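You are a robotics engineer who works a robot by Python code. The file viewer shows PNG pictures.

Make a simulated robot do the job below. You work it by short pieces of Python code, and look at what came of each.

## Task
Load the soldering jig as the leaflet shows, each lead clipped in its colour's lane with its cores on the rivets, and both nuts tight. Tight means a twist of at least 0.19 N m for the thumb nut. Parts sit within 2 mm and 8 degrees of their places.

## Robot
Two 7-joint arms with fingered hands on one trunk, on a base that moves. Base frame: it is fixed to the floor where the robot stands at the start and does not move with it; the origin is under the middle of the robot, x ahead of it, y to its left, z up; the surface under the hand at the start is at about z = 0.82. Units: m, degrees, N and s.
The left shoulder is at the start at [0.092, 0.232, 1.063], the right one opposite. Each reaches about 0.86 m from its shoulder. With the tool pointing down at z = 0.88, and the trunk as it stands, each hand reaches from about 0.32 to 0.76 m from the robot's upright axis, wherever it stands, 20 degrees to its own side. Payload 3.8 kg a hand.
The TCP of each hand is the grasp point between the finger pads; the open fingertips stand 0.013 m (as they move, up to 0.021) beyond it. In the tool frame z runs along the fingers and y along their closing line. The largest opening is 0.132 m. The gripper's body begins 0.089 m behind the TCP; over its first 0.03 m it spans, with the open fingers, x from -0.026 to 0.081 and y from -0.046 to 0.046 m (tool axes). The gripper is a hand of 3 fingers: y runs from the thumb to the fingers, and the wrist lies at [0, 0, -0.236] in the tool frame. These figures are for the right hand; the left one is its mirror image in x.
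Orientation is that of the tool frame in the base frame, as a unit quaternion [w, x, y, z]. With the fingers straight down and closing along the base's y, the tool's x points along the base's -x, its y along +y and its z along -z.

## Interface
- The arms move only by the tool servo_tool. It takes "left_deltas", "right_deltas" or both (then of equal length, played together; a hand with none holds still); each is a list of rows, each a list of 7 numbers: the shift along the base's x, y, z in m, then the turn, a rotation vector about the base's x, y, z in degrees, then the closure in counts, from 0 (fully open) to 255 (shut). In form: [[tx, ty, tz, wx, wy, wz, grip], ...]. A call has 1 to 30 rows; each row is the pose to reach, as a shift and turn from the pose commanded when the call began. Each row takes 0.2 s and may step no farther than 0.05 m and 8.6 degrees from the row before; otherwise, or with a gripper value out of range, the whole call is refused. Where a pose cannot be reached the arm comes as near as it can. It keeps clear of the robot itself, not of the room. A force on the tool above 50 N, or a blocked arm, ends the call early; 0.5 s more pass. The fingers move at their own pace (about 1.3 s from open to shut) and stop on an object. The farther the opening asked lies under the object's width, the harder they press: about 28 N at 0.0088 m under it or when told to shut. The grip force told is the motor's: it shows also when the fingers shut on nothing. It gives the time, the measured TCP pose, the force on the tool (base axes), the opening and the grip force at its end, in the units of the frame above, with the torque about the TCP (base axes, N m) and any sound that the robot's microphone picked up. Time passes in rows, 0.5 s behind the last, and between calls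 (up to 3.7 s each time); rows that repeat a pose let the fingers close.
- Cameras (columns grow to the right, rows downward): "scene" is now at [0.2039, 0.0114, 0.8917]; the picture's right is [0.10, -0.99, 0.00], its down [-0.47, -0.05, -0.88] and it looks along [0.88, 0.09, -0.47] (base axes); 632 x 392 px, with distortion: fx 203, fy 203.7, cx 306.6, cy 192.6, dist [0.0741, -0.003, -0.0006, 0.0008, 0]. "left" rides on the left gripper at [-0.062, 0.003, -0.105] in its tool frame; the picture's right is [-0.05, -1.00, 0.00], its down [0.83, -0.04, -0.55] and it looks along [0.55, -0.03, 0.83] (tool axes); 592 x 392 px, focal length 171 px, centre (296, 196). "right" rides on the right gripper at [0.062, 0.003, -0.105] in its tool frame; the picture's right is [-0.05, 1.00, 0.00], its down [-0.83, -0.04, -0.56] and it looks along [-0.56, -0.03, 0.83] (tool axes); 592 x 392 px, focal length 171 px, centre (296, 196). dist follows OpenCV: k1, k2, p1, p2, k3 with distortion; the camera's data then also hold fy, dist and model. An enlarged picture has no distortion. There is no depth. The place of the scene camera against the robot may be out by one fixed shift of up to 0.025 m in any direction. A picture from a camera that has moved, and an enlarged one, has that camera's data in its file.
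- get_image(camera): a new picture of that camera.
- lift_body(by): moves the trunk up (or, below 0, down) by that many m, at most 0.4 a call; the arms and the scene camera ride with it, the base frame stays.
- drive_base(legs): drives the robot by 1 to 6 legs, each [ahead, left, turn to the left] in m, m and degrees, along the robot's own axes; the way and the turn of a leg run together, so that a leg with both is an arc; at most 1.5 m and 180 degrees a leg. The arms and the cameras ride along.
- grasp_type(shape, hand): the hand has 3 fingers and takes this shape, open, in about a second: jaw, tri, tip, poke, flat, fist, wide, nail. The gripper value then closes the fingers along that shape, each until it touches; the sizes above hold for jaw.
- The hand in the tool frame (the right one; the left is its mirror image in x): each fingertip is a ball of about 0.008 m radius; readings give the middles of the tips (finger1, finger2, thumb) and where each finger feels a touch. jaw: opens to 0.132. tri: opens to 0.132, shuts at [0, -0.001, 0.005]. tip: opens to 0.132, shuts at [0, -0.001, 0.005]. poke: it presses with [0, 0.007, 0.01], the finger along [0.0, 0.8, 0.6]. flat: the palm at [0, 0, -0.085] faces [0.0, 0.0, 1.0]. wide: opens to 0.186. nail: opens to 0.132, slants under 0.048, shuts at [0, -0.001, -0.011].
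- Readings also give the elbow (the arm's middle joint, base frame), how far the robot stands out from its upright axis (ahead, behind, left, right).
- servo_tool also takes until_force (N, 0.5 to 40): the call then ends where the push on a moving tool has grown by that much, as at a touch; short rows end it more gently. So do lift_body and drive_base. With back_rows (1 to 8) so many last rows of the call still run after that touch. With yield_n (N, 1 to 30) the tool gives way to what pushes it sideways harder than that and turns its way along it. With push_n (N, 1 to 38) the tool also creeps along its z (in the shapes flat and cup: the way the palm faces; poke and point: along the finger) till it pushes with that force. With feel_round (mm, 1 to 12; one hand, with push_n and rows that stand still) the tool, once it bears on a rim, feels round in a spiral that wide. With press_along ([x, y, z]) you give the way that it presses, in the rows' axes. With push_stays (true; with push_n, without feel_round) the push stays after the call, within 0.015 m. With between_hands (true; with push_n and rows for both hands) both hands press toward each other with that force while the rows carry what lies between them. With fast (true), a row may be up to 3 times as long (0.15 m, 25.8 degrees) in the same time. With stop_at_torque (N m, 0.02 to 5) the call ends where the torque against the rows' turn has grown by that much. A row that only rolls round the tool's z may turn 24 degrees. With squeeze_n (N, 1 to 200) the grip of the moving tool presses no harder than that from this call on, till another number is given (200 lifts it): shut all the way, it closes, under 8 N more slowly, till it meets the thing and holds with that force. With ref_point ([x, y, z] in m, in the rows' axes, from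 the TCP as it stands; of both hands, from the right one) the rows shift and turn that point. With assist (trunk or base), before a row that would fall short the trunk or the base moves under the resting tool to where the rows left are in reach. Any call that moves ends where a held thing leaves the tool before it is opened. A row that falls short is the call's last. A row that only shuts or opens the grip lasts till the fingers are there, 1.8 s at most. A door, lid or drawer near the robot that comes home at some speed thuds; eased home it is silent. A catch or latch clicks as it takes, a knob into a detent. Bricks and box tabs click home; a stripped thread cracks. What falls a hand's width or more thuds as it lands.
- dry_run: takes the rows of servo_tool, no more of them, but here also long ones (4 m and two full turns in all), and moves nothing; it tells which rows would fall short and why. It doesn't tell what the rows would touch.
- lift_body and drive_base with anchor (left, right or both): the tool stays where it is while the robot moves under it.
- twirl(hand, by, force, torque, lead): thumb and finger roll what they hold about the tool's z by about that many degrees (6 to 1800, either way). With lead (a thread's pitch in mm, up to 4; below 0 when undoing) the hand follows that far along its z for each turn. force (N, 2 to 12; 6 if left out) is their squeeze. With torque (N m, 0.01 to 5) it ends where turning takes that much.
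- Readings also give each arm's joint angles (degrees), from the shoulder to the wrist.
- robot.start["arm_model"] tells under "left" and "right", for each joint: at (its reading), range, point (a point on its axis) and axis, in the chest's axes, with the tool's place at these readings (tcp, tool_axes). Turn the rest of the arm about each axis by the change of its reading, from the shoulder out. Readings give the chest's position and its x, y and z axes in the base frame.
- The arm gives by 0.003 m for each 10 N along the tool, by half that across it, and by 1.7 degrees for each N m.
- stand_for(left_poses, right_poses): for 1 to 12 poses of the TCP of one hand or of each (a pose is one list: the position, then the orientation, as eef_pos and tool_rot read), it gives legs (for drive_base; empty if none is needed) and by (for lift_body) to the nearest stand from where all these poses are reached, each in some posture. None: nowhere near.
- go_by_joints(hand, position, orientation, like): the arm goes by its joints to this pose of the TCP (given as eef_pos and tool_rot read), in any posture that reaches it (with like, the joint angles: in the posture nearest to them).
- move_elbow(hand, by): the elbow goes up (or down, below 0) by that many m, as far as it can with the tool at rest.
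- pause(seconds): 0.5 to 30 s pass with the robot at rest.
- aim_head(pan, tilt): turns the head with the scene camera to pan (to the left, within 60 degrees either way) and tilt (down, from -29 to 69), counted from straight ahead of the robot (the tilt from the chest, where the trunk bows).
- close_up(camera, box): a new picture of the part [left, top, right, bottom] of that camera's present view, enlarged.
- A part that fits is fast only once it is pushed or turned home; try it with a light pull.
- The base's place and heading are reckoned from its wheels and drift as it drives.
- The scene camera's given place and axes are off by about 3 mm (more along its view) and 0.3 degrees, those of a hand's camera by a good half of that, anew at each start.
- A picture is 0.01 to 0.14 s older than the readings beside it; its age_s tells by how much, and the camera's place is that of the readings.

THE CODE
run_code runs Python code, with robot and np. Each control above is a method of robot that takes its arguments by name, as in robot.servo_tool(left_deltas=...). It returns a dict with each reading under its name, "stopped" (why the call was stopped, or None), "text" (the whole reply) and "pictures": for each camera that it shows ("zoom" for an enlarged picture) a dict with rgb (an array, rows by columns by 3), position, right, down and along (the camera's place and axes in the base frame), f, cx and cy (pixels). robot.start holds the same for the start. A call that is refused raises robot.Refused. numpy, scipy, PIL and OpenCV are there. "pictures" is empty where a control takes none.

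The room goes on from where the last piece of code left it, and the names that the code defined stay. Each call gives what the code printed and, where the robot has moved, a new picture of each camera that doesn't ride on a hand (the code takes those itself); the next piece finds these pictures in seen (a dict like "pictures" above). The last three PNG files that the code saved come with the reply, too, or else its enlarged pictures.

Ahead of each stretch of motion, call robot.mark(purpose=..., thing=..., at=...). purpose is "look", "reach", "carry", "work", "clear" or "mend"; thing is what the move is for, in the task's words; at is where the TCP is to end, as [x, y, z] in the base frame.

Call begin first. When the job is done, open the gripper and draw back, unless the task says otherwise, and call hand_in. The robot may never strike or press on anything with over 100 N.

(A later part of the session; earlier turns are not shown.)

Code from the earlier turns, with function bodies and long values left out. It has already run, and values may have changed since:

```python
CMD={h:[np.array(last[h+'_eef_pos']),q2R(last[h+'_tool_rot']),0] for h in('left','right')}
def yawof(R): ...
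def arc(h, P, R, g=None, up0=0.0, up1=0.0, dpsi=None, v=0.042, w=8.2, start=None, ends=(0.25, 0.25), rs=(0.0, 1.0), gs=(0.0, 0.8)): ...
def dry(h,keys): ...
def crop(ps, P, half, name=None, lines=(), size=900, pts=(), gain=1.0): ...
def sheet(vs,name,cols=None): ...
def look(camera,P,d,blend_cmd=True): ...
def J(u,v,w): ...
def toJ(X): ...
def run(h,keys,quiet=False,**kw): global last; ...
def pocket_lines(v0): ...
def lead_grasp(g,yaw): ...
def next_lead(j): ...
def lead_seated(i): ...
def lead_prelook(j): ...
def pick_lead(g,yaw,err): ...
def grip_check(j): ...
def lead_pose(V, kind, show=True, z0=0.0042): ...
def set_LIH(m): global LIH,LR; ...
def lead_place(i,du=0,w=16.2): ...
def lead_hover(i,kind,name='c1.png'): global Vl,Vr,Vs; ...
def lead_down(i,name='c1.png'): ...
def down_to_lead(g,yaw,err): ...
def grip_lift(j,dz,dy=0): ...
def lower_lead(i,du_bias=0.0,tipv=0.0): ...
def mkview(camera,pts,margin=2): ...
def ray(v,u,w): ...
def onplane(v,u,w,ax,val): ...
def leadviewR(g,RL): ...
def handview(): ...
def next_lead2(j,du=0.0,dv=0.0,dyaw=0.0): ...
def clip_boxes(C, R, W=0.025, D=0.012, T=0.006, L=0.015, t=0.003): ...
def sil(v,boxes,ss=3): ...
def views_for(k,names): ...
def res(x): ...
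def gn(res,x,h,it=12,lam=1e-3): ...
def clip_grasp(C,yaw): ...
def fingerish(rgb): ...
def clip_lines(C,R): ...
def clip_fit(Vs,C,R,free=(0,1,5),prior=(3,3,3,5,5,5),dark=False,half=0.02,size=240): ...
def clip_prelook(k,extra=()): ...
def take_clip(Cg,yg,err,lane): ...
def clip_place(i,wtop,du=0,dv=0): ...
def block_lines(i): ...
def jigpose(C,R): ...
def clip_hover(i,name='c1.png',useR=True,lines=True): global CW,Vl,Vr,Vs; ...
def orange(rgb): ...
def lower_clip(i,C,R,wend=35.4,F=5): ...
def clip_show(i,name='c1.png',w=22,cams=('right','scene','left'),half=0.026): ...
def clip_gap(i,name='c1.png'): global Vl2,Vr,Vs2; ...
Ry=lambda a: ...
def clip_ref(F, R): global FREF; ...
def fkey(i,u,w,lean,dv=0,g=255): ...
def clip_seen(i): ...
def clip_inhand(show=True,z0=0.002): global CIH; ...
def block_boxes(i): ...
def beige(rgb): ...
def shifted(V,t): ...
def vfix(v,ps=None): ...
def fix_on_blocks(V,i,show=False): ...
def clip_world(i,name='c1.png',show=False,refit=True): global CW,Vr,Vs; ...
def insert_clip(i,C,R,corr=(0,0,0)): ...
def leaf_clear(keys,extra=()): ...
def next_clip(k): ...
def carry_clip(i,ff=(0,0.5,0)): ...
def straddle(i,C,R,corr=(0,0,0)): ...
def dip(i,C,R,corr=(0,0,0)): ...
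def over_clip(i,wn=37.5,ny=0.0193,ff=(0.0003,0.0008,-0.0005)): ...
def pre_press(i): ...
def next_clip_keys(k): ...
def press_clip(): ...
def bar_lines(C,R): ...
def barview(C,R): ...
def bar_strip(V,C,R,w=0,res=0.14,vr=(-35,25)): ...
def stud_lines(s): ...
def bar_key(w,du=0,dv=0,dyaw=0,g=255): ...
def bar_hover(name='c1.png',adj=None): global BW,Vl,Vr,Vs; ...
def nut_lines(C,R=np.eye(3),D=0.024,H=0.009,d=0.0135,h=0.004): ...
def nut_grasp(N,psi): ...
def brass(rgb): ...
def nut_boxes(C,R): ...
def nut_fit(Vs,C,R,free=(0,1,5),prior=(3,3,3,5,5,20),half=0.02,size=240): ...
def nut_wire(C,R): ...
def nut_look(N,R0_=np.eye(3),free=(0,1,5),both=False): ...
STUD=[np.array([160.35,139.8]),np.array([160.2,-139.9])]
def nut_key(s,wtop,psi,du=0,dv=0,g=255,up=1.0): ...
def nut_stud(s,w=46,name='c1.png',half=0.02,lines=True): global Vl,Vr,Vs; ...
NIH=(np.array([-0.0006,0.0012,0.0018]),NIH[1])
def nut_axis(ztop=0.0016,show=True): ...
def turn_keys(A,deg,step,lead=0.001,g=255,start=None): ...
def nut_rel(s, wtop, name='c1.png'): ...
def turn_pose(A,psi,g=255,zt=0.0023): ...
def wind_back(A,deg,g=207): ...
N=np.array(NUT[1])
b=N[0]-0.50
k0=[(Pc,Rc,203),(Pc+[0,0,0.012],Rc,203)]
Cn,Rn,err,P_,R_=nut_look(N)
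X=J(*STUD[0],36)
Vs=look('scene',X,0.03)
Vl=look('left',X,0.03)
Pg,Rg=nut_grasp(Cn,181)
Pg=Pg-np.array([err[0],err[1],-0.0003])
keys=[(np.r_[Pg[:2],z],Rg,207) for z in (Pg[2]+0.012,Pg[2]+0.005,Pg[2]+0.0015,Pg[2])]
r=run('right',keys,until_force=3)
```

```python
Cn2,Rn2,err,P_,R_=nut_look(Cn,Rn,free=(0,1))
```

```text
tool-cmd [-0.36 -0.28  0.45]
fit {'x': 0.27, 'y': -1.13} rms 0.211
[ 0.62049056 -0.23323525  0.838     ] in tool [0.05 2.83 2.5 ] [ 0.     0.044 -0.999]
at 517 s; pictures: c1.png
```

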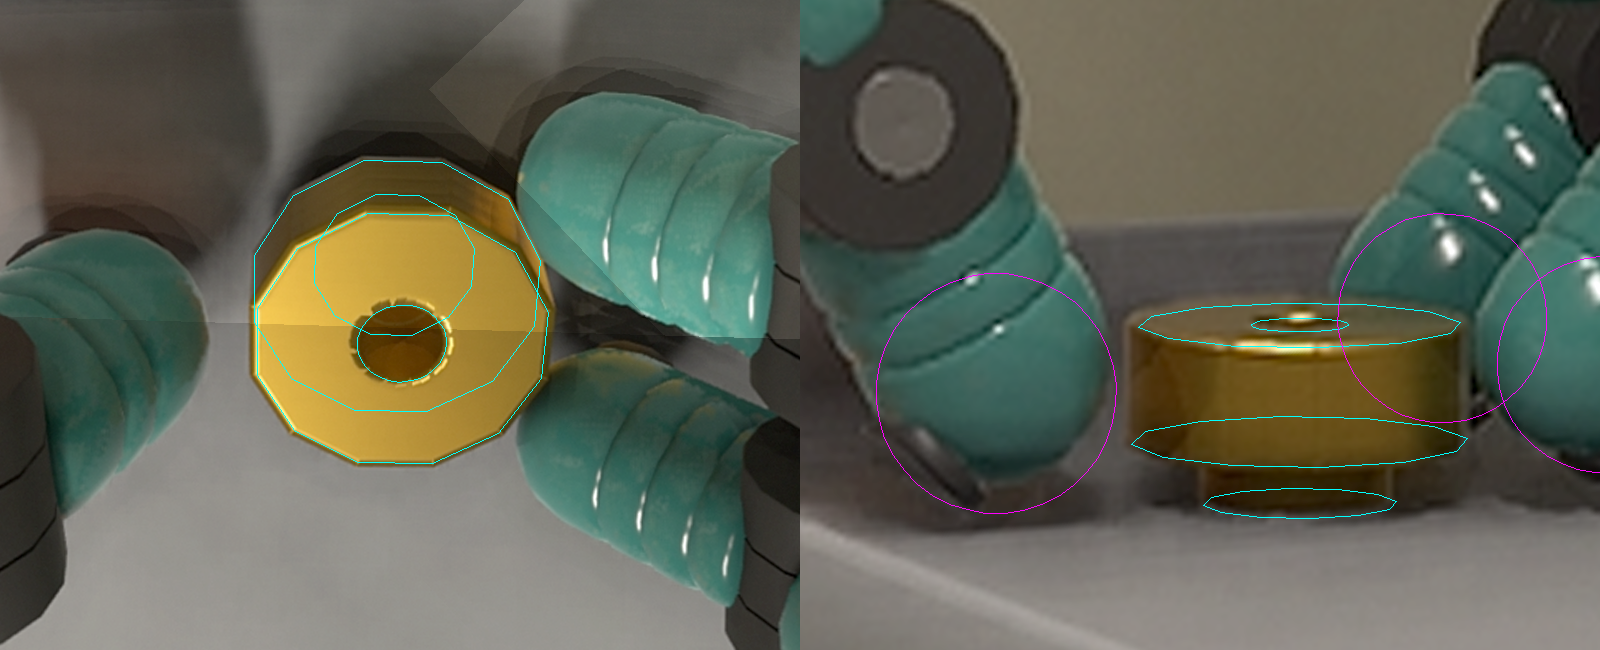

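```python
Pc,Rc,_=CMD['right']; P1=Pc+Rc@np.array([0,0.0011,0])+[0,0,-0.0007]
r=run('right',[(P1,Rc,207),(P1,Rc,255),(P1,Rc,255)],squeeze_n=10)
if r['right_grip_width']>0.014:
    robot.mark(purpose='carry',thing='second thumb nut',at=[float(x) for x in J(*STUD[1],60)])
    r=run('right',[(P1+[0,0,0.005],Rc,255),(P1+[0,0,0.014],Rc,255)])
```

```text
t 518.0 stop: None | pos [ 0.6215 -0.2314  0.8397] err mm [ 0.7 -0.3  0.4] rot err [ 0.3  0.1 -0.1] F [0.7, 0.0, -0.4] M [0.04, 0.01, 0.05] w 0.0161 gf 10.4
   tips [[0.0123, 0.014, 0.0053], [-0.0119, 0.0162, 0.0056], [0.0004, -0.0167, 0.0043]] q [101.7, 74.5, -63.2, 57.0, -91.5, 94.9, -64.3]
   > left_mean force: [-0.28, 0.03, 0.26]
   > right_mean force: [-0.09, -0.04, 0.47]
   > right_touch: [[0.0069, 0.0108, 0.0044], [-0.0096, 0.0116, 0.0048], [-0.0003, -0.0101, 0.0035]]
   > right joints allow a turn about the tool's z of: [230.0, -100.0]
t 518.9 stop: None | pos [ 0.6201 -0.2308  0.8539] err mm [-0.7  0.3  0.6] rot err [ 0.4  0.1 -0.2] F [0.1, 0.4, -0.3] M [-0.01, -0.01, -0.03] w 0.0157 gf 9.9
   tips [[0.0123, 0.014, 0.0053], [-0.012, 0.0161, 0.0064], [0.0004, -0.0167, 0.0043]] q [103.1, 74.7, -63.0, 56.4, -91.7, 96.4, -64.7]
   > right_touch: [[0.0068, 0.0109, 0.0047], [-0.0088, 0.0112, 0.0043], [-0.0007, -0.0103, 0.0042]]
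   > right joints allow a turn about the tool's z of: [230.0, -100.0]
at 519 s; pictures: scene
```

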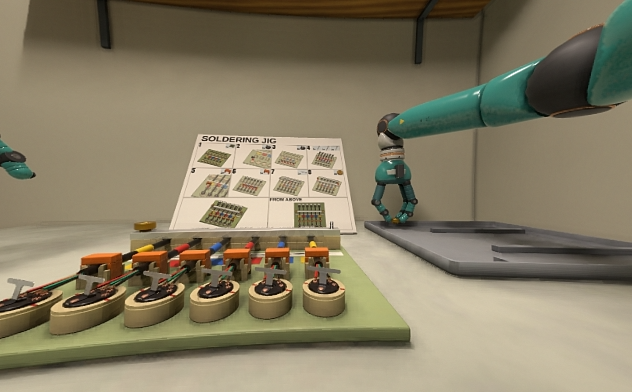

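```python
Pc,Rc,_=CMD['right']
C3,R3,err,P_,R_=nut_look(Pc+Rc@np.array([0,0.0014,0.0018]),Rn,free=(0,1,2,3,4,5),both=True)
print(NIH)
```

```text
tool-cmd [-0.1  -0.4   0.69]
fit {'x': -0.21, 'y': -0.62, 'z': 1.24, 'rx': 0.06, 'ry': -1.18, 'rz': -0.22} rms 0.095
[ 0.62059607 -0.23321407  0.85279302] in tool [-0.1   1.65  1.25] [-0.021  0.042 -0.999]
(array([-0.0006,  0.0012,  0.0018]), array([-0.0079927 ,  0.04196166, -0.99908725]))
at 519 s; pictures: c1.png
```

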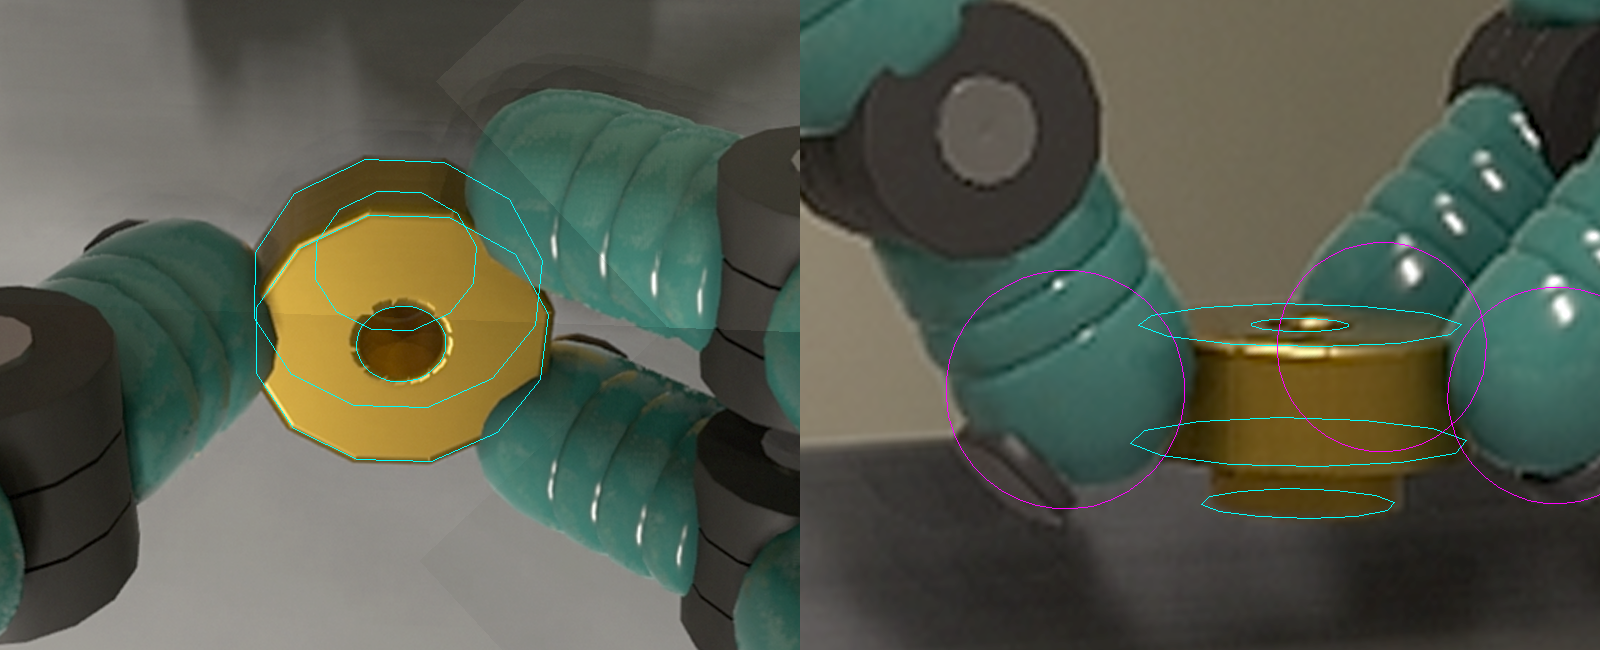

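```python
NIH=(np.array([-0.0003,0.0016,0.0016]),np.array([-0.010,0.042,-0.999])/np.linalg.norm([-0.010,0.042,-0.999]))
Ph,Rh,_=nut_key(1,58.5,330,0,0)
keys=arc('right',Ph,Rh,g=255,up0=np.array([-b*0.9,-b*0.3,0.065]),up1=0.03,dpsi=149,w=8.4)
print(len(keys),leaf_clear([tuple(CMD['right'])]+keys))
for k in keys: print(np.round(k[0],3),round(yawof(k[1])),k[2])
print(dry('right',keys))
```

```text
21 0.039262593348791903
[ 0.617 -0.232  0.855] -177 255.0
[ 0.608 -0.234  0.861] -172 255.0
[ 0.593 -0.235  0.869] -164 255.0
[ 0.577 -0.232  0.876] -156 255.0
[ 0.562 -0.227  0.883] -148 255.0
[ 0.547 -0.219  0.889] -140 255.0
[ 0.533 -0.21   0.894] -132 255.0
[ 0.52  -0.199  0.898] -124 255.0
[ 0.507 -0.187  0.901] -116 255.0
[ 0.495 -0.175  0.904] -108 255.0
[ 0.483 -0.162  0.907] -101 255.0
[ 0.473 -0.148  0.908] -93 255.0
[ 0.462 -0.134  0.909] -85 255.0
[ 0.452 -0.12   0.91 ] -77 255.0
[ 0.442 -0.105  0.91 ] -69 255.0
[ 0.433 -0.09   0.91 ] -61 255.0
[ 0.424 -0.075  0.908] -53 255.0
[ 0.415 -0.06   0.906] -45 255.0
[ 0.408 -0.045  0.902] -37 255.0
[ 0.404 -0.037  0.896] -32 255.0
[ 0.403 -0.035  0.892] -30 255
every row is in reach
None
at 519 s; pictures: scene
```

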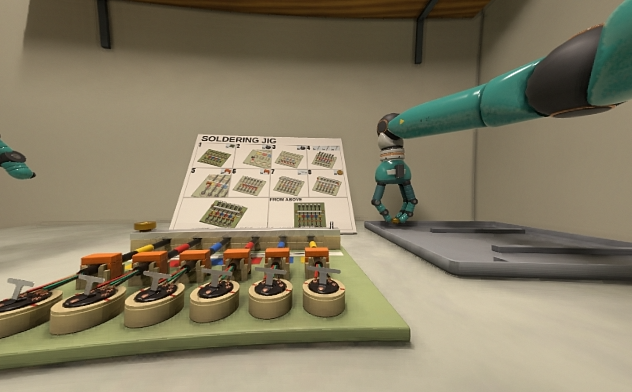

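```python
robot.mark(purpose='carry',thing='second thumb nut',at=[float(x) for x in Ph])
r=run('right',keys)
```

```text
t 523.5 stop: None | pos [ 0.404  -0.0353  0.8924] err mm [ 1.2 -0.1  0.2] rot err [-0.4  0.4 -0.2] F [-1.0, -0.7, -0.5] M [0.02, -0.02, 0.01] w 0.0153 gf 10.0
   tips [[0.0123, 0.0132, 0.0043], [-0.012, 0.0161, 0.0064], [0.0004, -0.0167, 0.0043]] q [105.5, 75.8, -55.8, 114.0, -81.5, 98.4, -155.5]
   > right_touch: [[0.0079, 0.01, 0.0047], [-0.0096, 0.0109, 0.0048], [-0.0006, -0.0103, 0.0039]]
   > right joints allow a turn about the tool's z of: [330.0, -10.0]
at 523 s; pictures: scene
```

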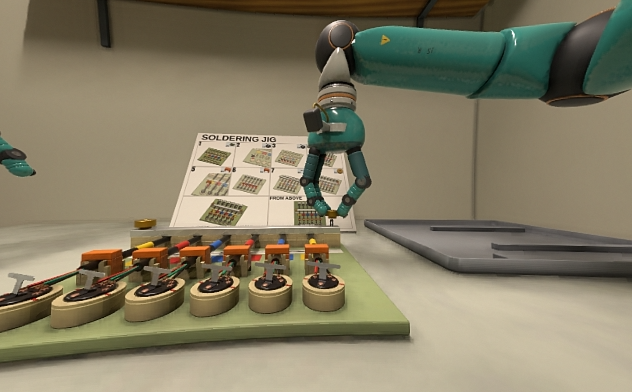

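```python
nut_stud(1)
nut_stud(1,lines=False,name='c2.png')
```

```text
tool-cmd [ 0.15 -0.04  0.22] nut top [ 160.3 -140.    58.7] collar [ 160.3 -140.    45.7]
tool-cmd [ 0.15 -0.04  0.22] nut top [ 160.3 -140.    58.7] collar [ 160.3 -140.    45.7]
at 523 s; pictures: c1.png, c2.png
```

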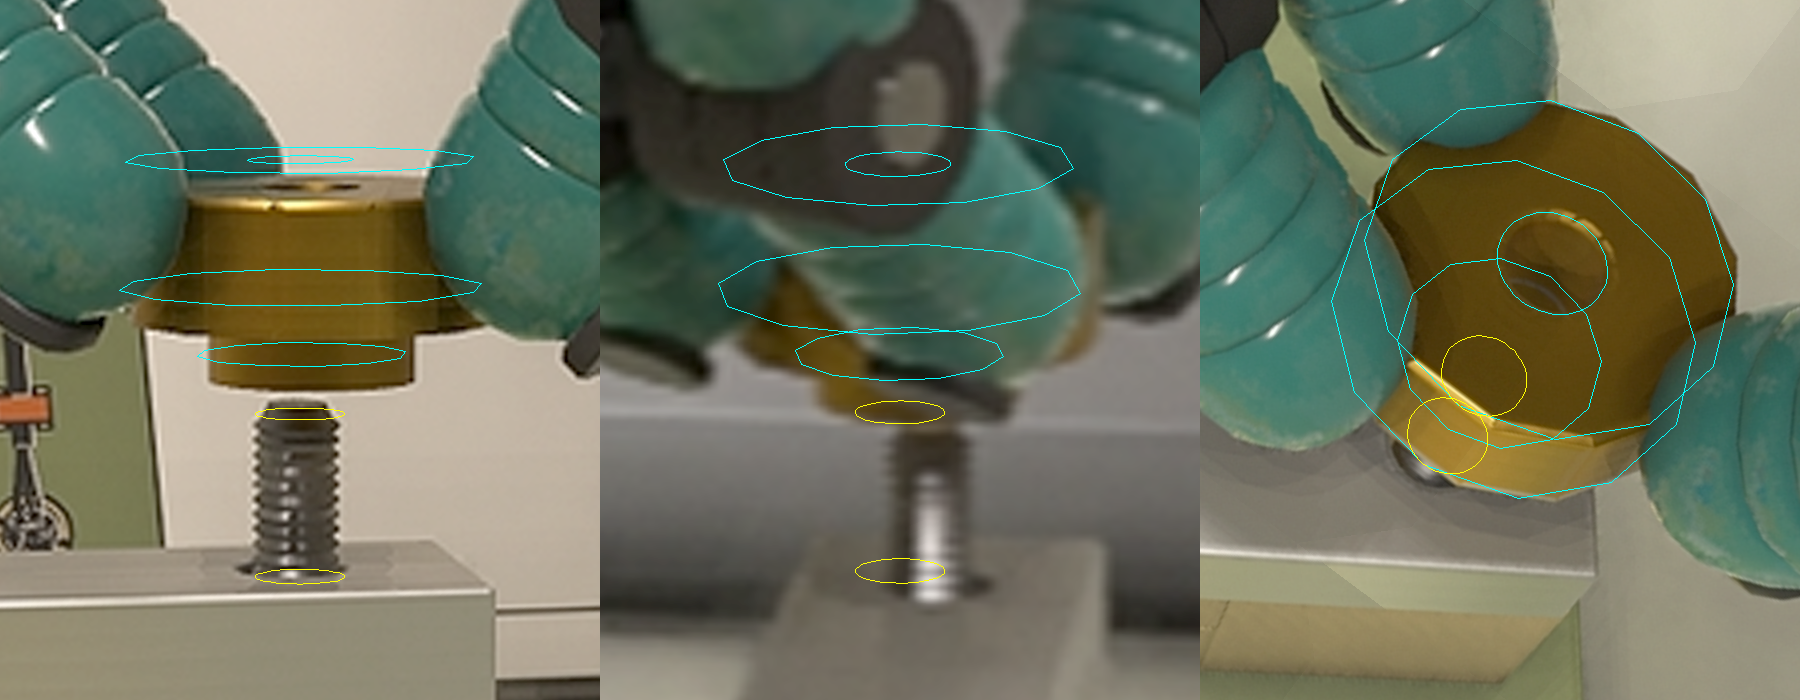

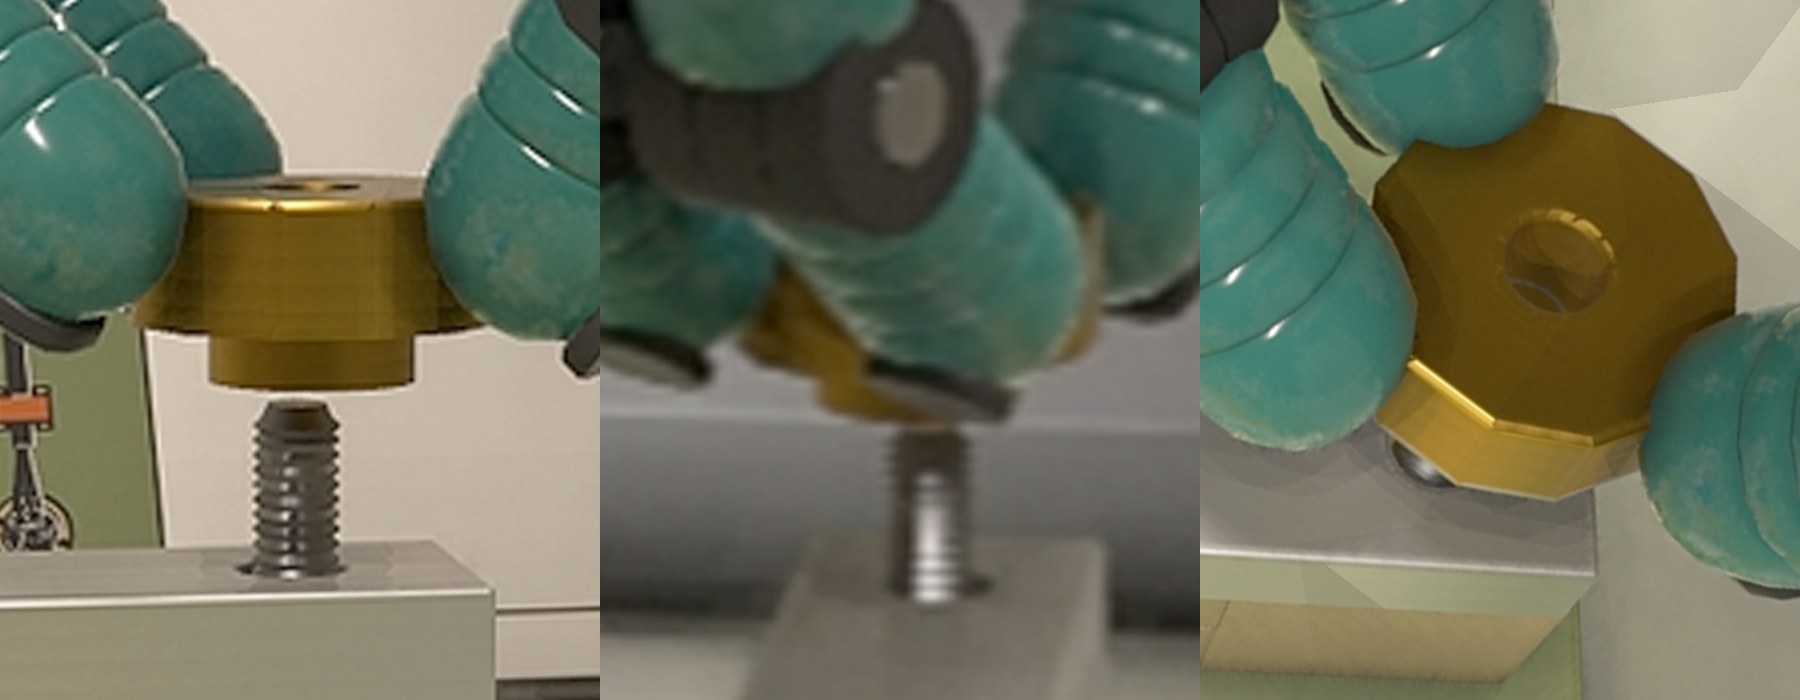

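```python
X=J(*STUD[1],46)
def imright(V):
    v=crop(vfix(V),X,0.02,size=(600,700),raw=True) if False else None
    pos=V['pos']; d=X-pos; rr=np.cross(d,[0,0,1.]); return rr[:2]/np.linalg.norm(rr[:2])
M=np.array([imright(Vs),imright(Vl)]); print(M)
d=np.linalg.solve(M,[-1.03,0.53]); print(d)
Pc,Rc,_=CMD['right']; P1=Pc+np.r_[d*1e-3,0]
r=run('right',[(P1,Rc,255)])
```

```text
[[-0.17990916 -0.98368323]
 [-0.98926688 -0.14611993]]
[-0.70957904  1.17686236]
t 524.1 stop: None | pos [ 0.402  -0.035   0.8927] err mm [-0.1 -1.   0.5] rot err [-0.3  0.3 -0.3] F [0.5, -0.1, -0.5] M [0.03, 0.01, 0.03] w 0.0152 gf 10.2
   tips [[0.0123, 0.0132, 0.0043], [-0.012, 0.0161, 0.0064], [0.0004, -0.0167, 0.0043]] q [105.6, 75.7, -55.8, 114.1, -81.4, 98.5, -155.1]
   > right_touch: [[0.0065, 0.0096, 0.0042], [-0.0086, 0.0106, 0.0053], [-0.0006, -0.0094, 0.0038]]
   > right joints allow a turn about the tool's z of: [330.0, -10.0]
at 524 s; pictures: scene
```

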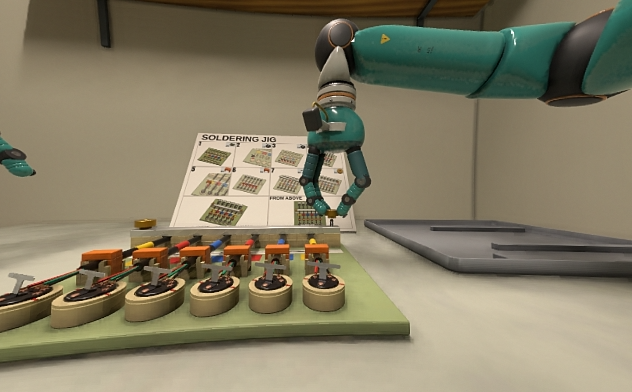

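```python
nut_stud(1,lines=False,name='c2.png')
```

```text
tool-cmd [-0.33 -0.16  0.19] nut top [ 159.2 -138.9   58.7] collar [ 159.1 -138.9   45.7]
at 524 s; pictures: c2.png
```

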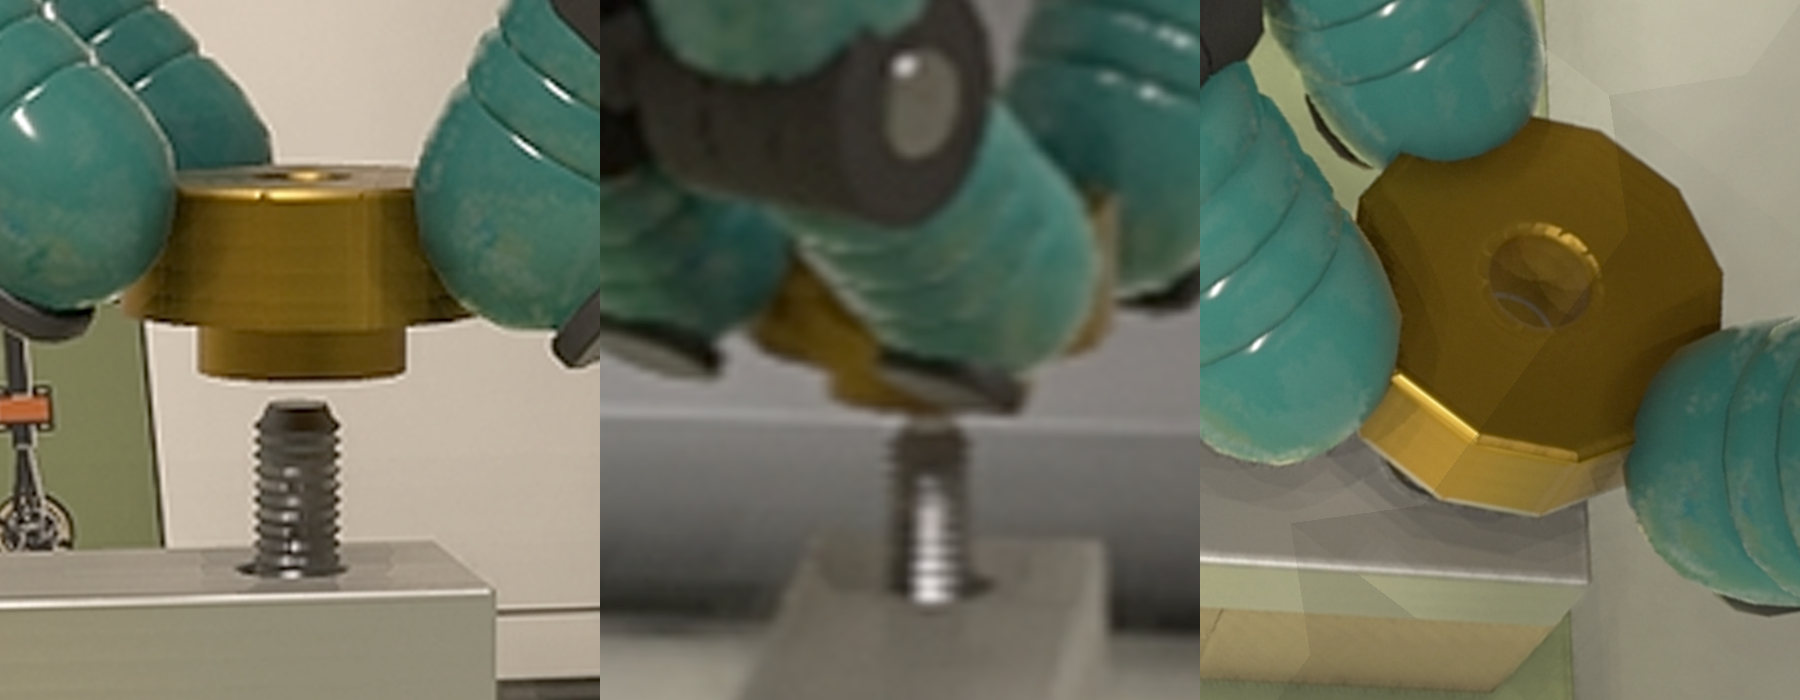

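```python
Pc,Rc,_=CMD['right']; P1=Pc+np.array([0.00022,0.0003,0])
robot.mark(purpose='carry',thing='second thumb nut',at=[float(x) for x in P1-[0,0,0.0105]])
keys=[(P1-[0,0,z],Rc,255) for z in (0.0015,0.0035,0.0055,0.0075,0.009,0.0103)]
r=run('right',keys,until_force=3)
```

```text
t 526.1 stop: stopped in row 6 (right hand): the force on the tool changed by as much as was asked; the commanded pose now lies on the row's line, as far along as the tool got | pos [ 0.4021 -0.0328  0.8842] err mm [-0.2  0.9  0. ] rot err [-0.3  0.2 -0.2] F [-0.7, 0.3, 0.4] M [0.01, 0.02, 0.01] w 0.0145 gf 10.6
   tips [[0.0126, 0.0127, 0.0049], [-0.0118, 0.0148, 0.0053], [0.0004, -0.0167, 0.0043]] q [104.6, 75.5, -56.1, 114.4, -82.4, 97.7, -155.0]
   > right_touch: [[0.0074, 0.0086, 0.0042], [-0.0086, 0.0109, 0.0047], [-0.0006, -0.011, 0.005]]
   > right joints allow a turn about the tool's z of: [330.0, -10.0]
   > stopped in row 6 (right hand): the force on the tool changed by as much as was asked; the commanded pose now lies on the row's line, as far along as the tool got
at 526 s; pictures: scene
```

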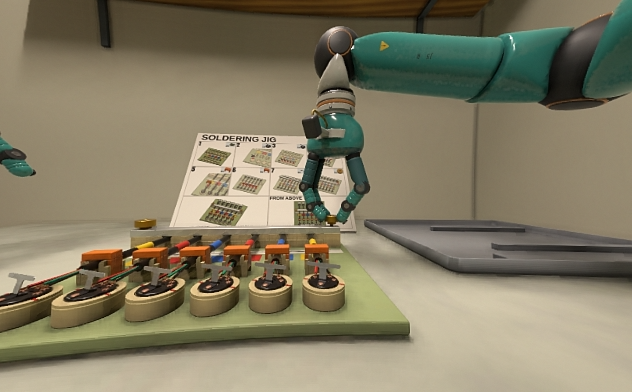

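```python
nut_stud(1,w=42,lines=False,name='c2.png')
V,im=nut_axis()
```

```text
tool-cmd [-0.2  -0.24 -0.08] nut top [ 159.5 -138.7   50.4] collar [ 159.5 -138.8   37.4]
at 526 s; pictures: c2.png, c1.png
```

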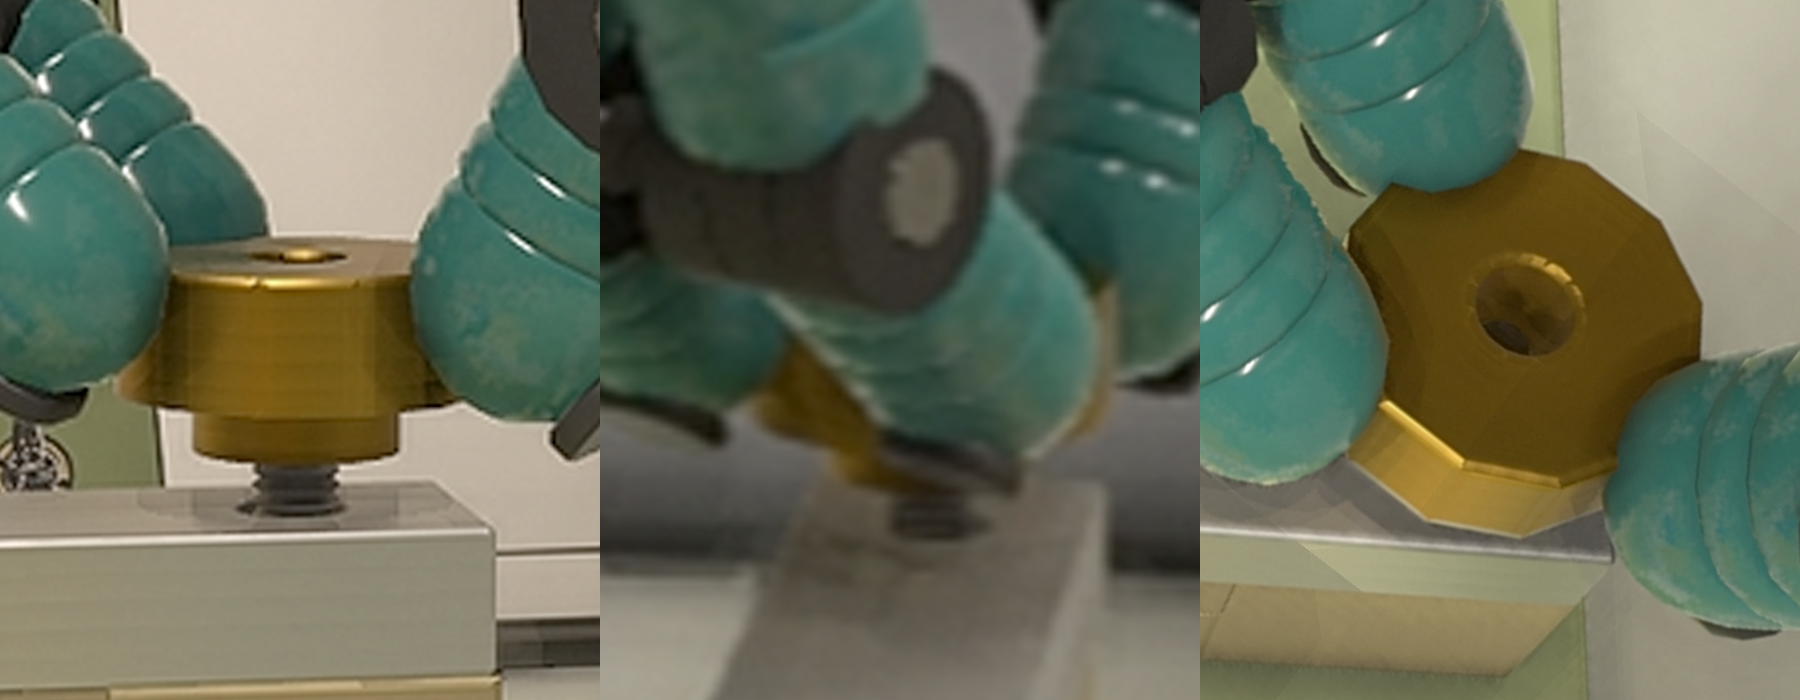

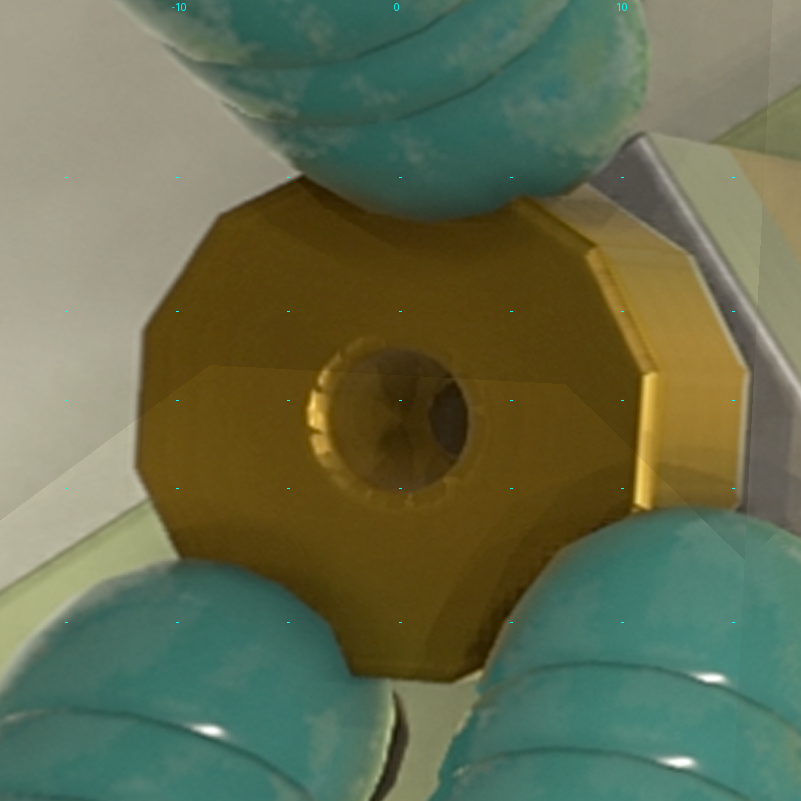

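```python
Pc,Rc,_=CMD['right']; AX=Pc+Rc@np.array([-0.0001,0.0009,0.0014])
robot.mark(purpose='work',thing='right thumb nut',at=[float(x) for x in Pc-[0,0,0.004]])
keys=turn_keys(AX,316,23.6,lead=0.0008)
keys=[(k[0]-[0,0,0.0007],k[1],k[2]) for k in keys]
r=run('right',keys,stop_at_torque=0.09)
print(toJ(AX))
```

```text
t 529.4 stop: None | pos [ 0.4028 -0.0348  0.883 ] err mm [-0.2 -0.9  0.2] rot err [-0.3 -0.2 -0.3] F [-0.4, -1.7, 0.6] M [-0.02, 0.03, 0.02] w 0.0162 gf 10.0
   tips [[0.0126, 0.0127, 0.0049], [-0.0118, 0.0148, 0.0053], [0.0004, -0.0167, 0.0043]] q [112.9, 78.7, -68.7, 114.0, -78.6, 90.4, 158.6]
   > right_touch: [[0.0071, 0.0088, 0.0042], [-0.0086, 0.0113, 0.0058], [-0.0016, -0.0107, 0.0038]]
   > right joints allow a turn about the tool's z of: [10.0, -330.0]
[ 159.2 -138.9   50.6]
at 529 s; pictures: scene
```

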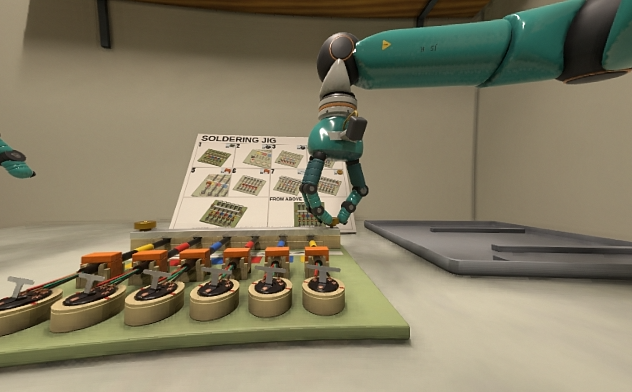

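```python
nut_stud(1,w=42,lines=False,name='c2.png')
V,im=nut_axis()
```

```text
tool-cmd [ 0.12 -0.23  0.13] nut top [ 159.4 -138.4   49.2] collar [ 159.4 -138.4   36.2]
at 529 s; pictures: c2.png, c1.png
```

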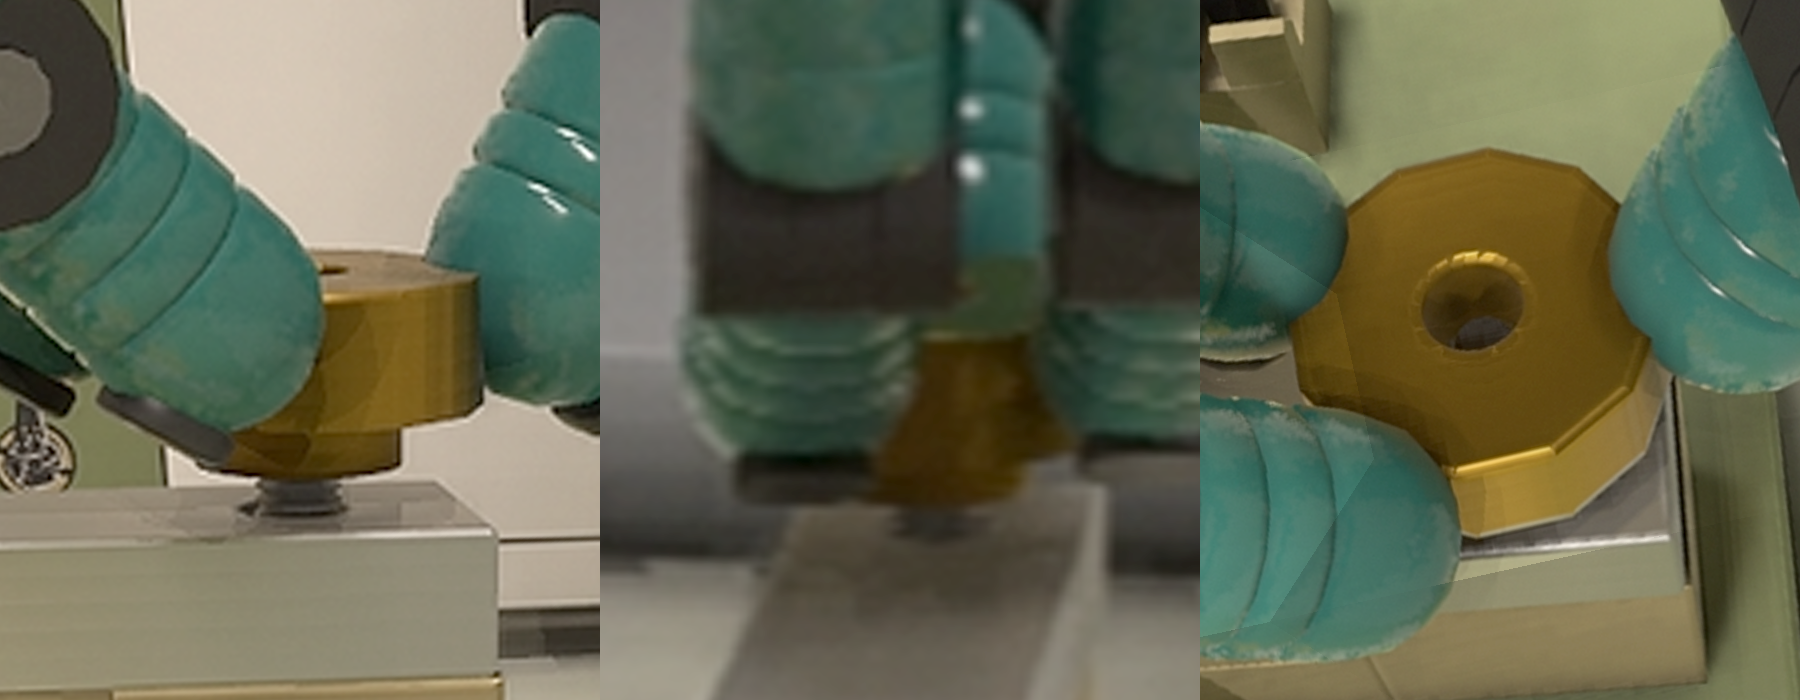

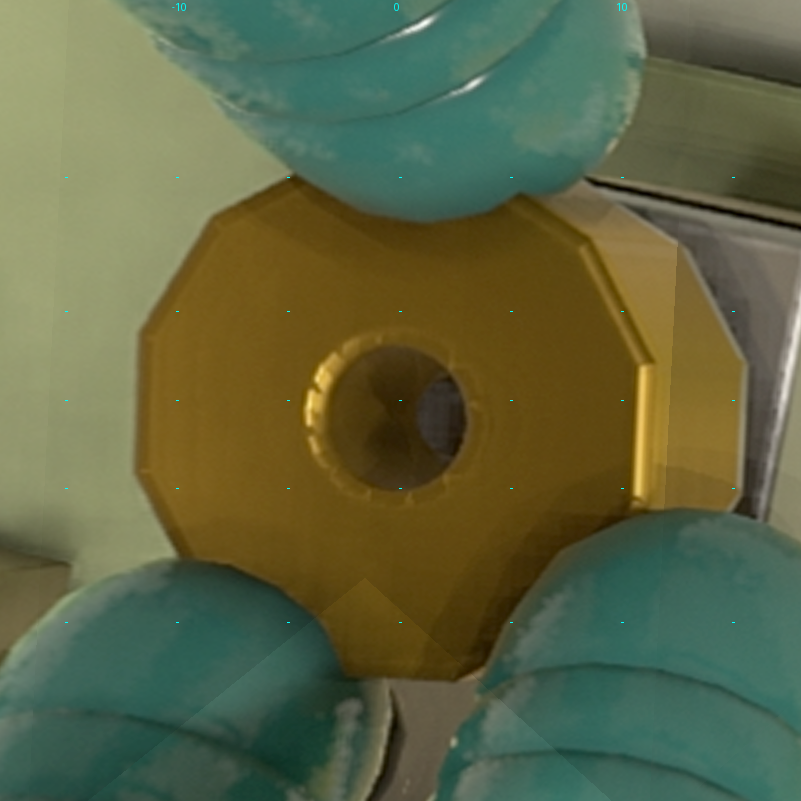

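```python
AX=AX-[0,0,0.0010]
for i in range(2):
    keys=wind_back(AX,321 if i==0 else 324); keys+=[(keys[-1][0],keys[-1][1],255)]*2
    r=run('right',keys,squeeze_n=9)
    if r['stopped'] or r['right_grasp_force']<5: break
    r=run('right',turn_keys(AX,324,23.6),stop_at_torque=0.09)
    if r['stopped']: break
    AX=AX-[0,0,0.0009]
print(toJ(AX))
```

```text
t 533.8 stop: None | pos [ 0.4028 -0.0331  0.8826] err mm [ 0.3  0.6 -1.5] rot err [-0.2 -0.   0. ] F [-1.1, -1.4, 0.6] M [0.02, 0.0, -0.03] w 0.0168 gf 6.7
   tips [[0.0124, 0.0148, 0.0054], [-0.0119, 0.0159, 0.0044], [0.0004, -0.0167, 0.0043]] q [104.4, 75.8, -55.0, 114.1, -81.8, 98.0, -160.7]
   > left_mean force: [-0.2, 0.32, 0.09]
   > right_mean force: [-0.56, -1.28, 0.24]
   > right_touch: [[0.0069, 0.0108, 0.005], [-0.0091, 0.0114, 0.005], [0.001, -0.0114, 0.004]]
   > right joints allow a turn about the tool's z of: [330.0, -10.0]
t 537.1 stop: None | pos [ 0.4031 -0.0345  0.884 ] err mm [ 0.1 -0.8  0.8] rot err [-0.4 -0.3 -0.1] F [1.2, -2.1, 6.2] M [0.02, -0.02, 0.03] w 0.0172 gf 8.6
   tips [[0.0119, 0.0135, 0.0042], [-0.0127, 0.0154, 0.0055], [0.0004, -0.0167, 0.0043]] q [114.8, 78.7, -69.6, 113.2, -77.4, 91.0, 161.1]
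   > right_touch: [[0.0068, 0.0105, 0.0054], [-0.0085, 0.01, 0.0071], [0.0, -0.0115, 0.0054]]
   > right joints allow a turn about the tool's z of: [10.0, -330.0]
t 543.0 stop: None | pos [ 0.4029 -0.0332  0.8839] err mm [0.4 0.5 0.7] rot err [-0.2 -0.1 -0.1] F [-0.9, -0.7, 0.7] M [-0.04, 0.01, 0.03] w 0.0144 gf 5.7
   tips [[0.013, 0.0142, 0.0047], [-0.0122, 0.0154, 0.0053], [0.0, -0.0182, 0.004]] q [105.4, 76.0, -55.8, 114.2, -81.4, 97.7, -160.6]
   > left_mean force: [0.27, 0.12, -0.13]
   > right_mean force: [-0.46, -0.09, 0.39]
   > right_touch: [[0.0058, 0.0114, 0.0049], [-0.0089, 0.0111, 0.0051], [-0.0016, -0.011, 0.0053]]
   > right joints allow a turn about the tool's z of: [330.0, -10.0]
t 546.4 stop: None | pos [ 0.4037 -0.0336  0.8839] err mm [0.7 0.1 1.6] rot err [-0.2 -0.1 -0.5] F [0.0, -2.7, 3.5] M [-0.02, -0.02, -0.01] w 0.0145 gf 9.1
   tips [[0.0117, 0.0129, 0.004], [-0.0121, 0.0155, 0.0055], [0.0002, -0.0176, 0.0054]] q [113.1, 78.4, -68.1, 113.3, -78.0, 91.3, 161.5]
   > right_touch: [[0.0072, 0.009, 0.0055], [-0.0099, 0.0106, 0.0071], [-0.0006, -0.0109, 0.0057]]
   > right joints allow a turn about the tool's z of: [10.0, -330.0]
[ 159.2 -138.9   47.8]
at 546 s; pictures: scene
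```

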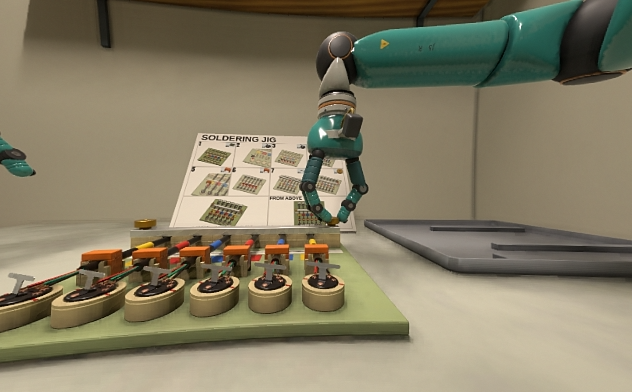

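```python
nut_stud(1,w=42,lines=False,name='c2.png')
V,im=nut_axis(0.0023)
```

```text
tool-cmd [-0.26 -0.3   0.49] nut top [ 159.1 -138.3   49. ] collar [ 159.  -138.4   36. ]
at 546 s; pictures: c2.png, c1.png
```

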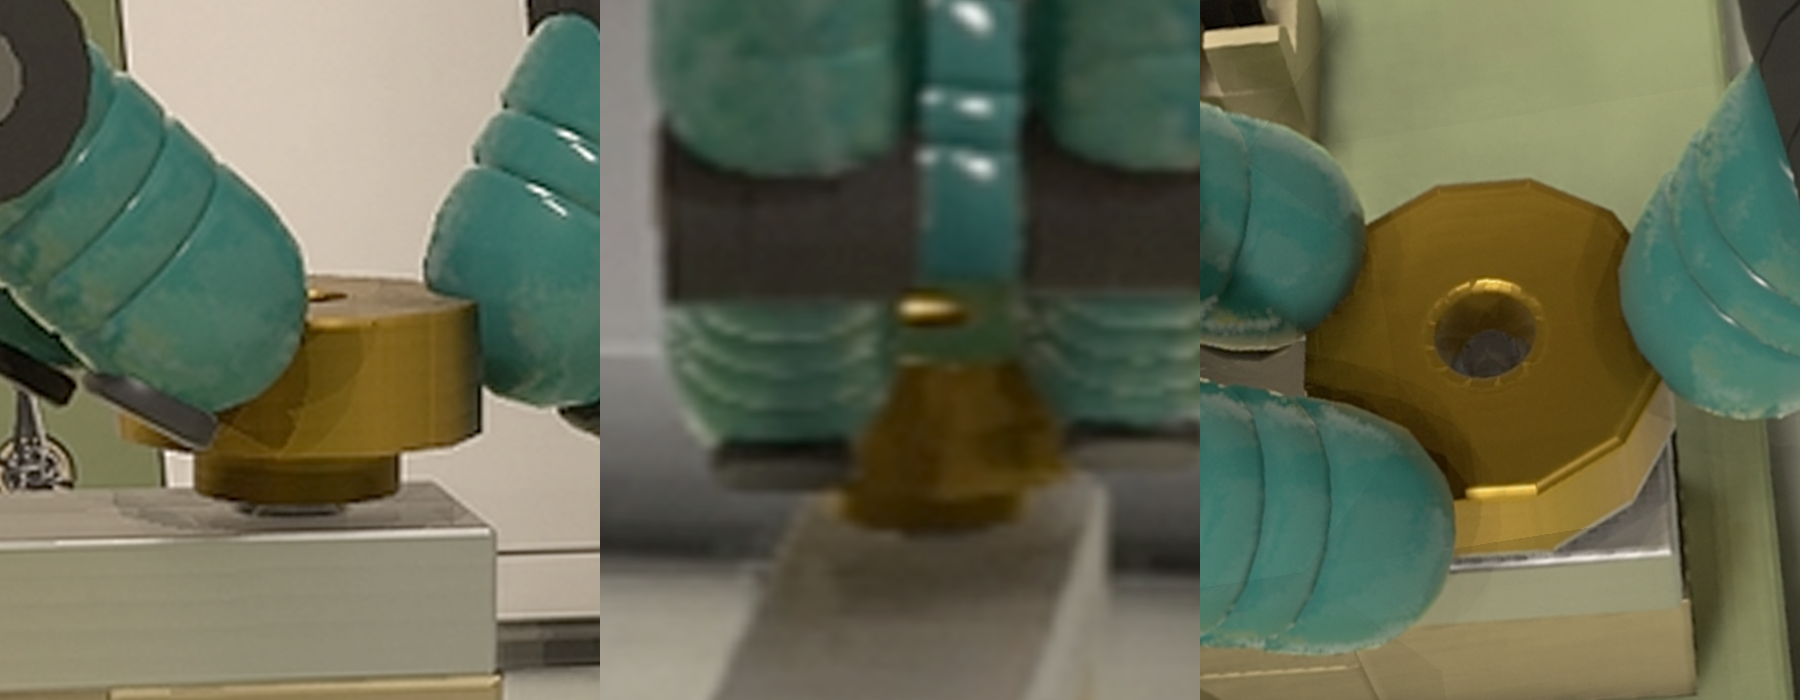

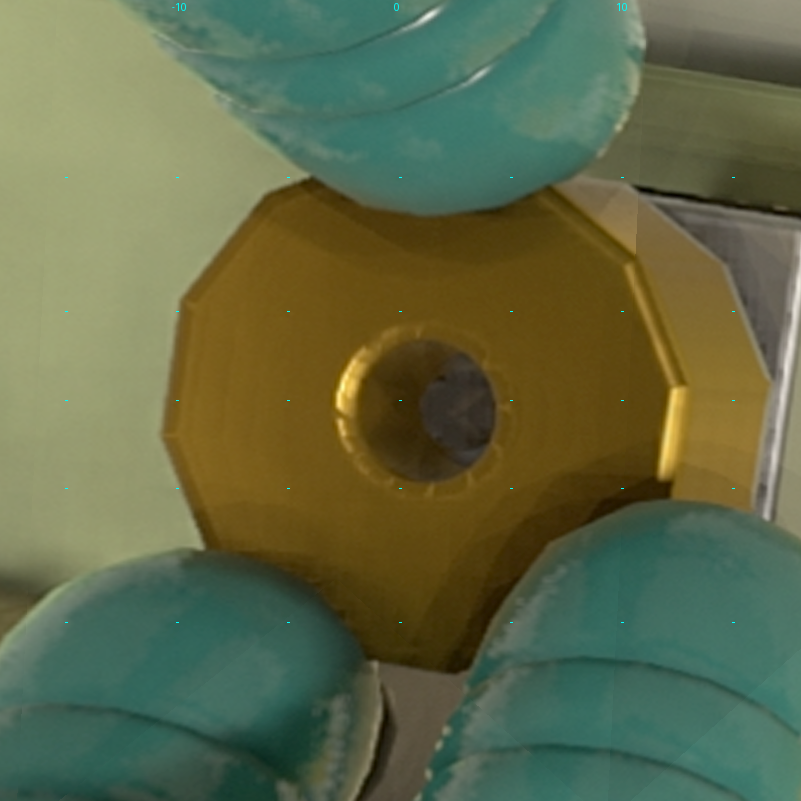

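```python
AX=AX+[0,-0.0002,-0.0007]
keys=wind_back(AX,326); keys+=[(keys[-1][0],keys[-1][1],255)]*2
r=run('right',keys,squeeze_n=9)
if not r['stopped'] and r['right_grasp_force']>4:
    r=run('right',turn_keys(AX,328,23.6),stop_at_torque=0.09)
    if not r['stopped']: AX=AX-[0,0,0.0009]
print(toJ(AX))
```

```text
t 551.9 stop: None | pos [ 0.4036 -0.0341  0.8822] err mm [ 1.  -0.2  0.6] rot err [-0.3  0.1 -0.1] F [-1.6, 0.7, 0.4] M [-0.02, -0.01, -0.02] w 0.0165 gf 9.2
   tips [[0.0123, 0.0138, 0.0052], [-0.0129, 0.0155, 0.0061], [0.0001, -0.0166, 0.0041]] q [101.9, 75.0, -53.9, 114.0, -83.0, 97.9, -162.9]
   > left_mean force: [0.03, 0.19, 0.36]
   > right_mean force: [-0.71, 0.09, -0.2]
   > right_touch: [[0.0073, 0.0099, 0.0055], [-0.0078, 0.0101, 0.0054], [-0.0011, -0.0108, 0.0047]]
   > right joints allow a turn about the tool's z of: [330.0, -10.0]
t 555.1 stop: None | pos [ 0.403  -0.0353  0.8799] err mm [-0.  -1.4 -0.8] rot err [-0.3 -0.1  0. ] F [3.1, -1.3, 0.7] M [0.01, 0.01, 0.03] w 0.0171 gf 9.6
   tips [[0.0123, 0.0138, 0.0052], [-0.0125, 0.0153, 0.0055], [-0.0001, -0.0176, 0.0042]] q [108.8, 77.4, -65.2, 113.4, -80.0, 91.7, 163.4]
   > right_touch: [[0.0065, 0.0097, 0.0062], [-0.009, 0.0104, 0.0051], [-0.0012, -0.0111, 0.0039]]
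   > right joints allow a turn about the tool's z of: [10.0, -330.0]
[ 159.2 -139.1   46.2]
at 555 s; pictures: scene
```

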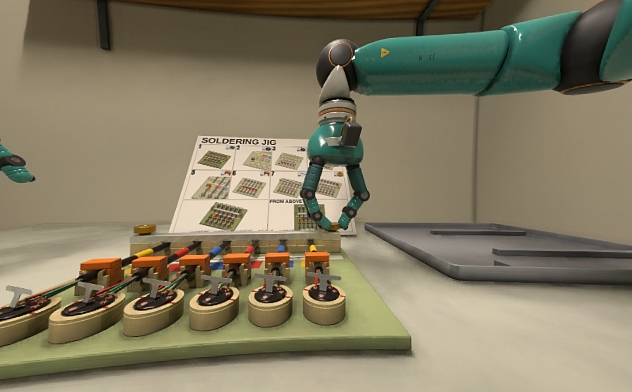

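```python
nut_stud(1,w=42,lines=False,name='c2.png')
V,im=nut_axis(0.0018)
```

```text
tool-cmd [ 0.09 -0.18  0.03] nut top [ 159.5 -138.4   47. ] collar [ 159.4 -138.5   34. ]
at 555 s; pictures: c2.png, c1.png
```

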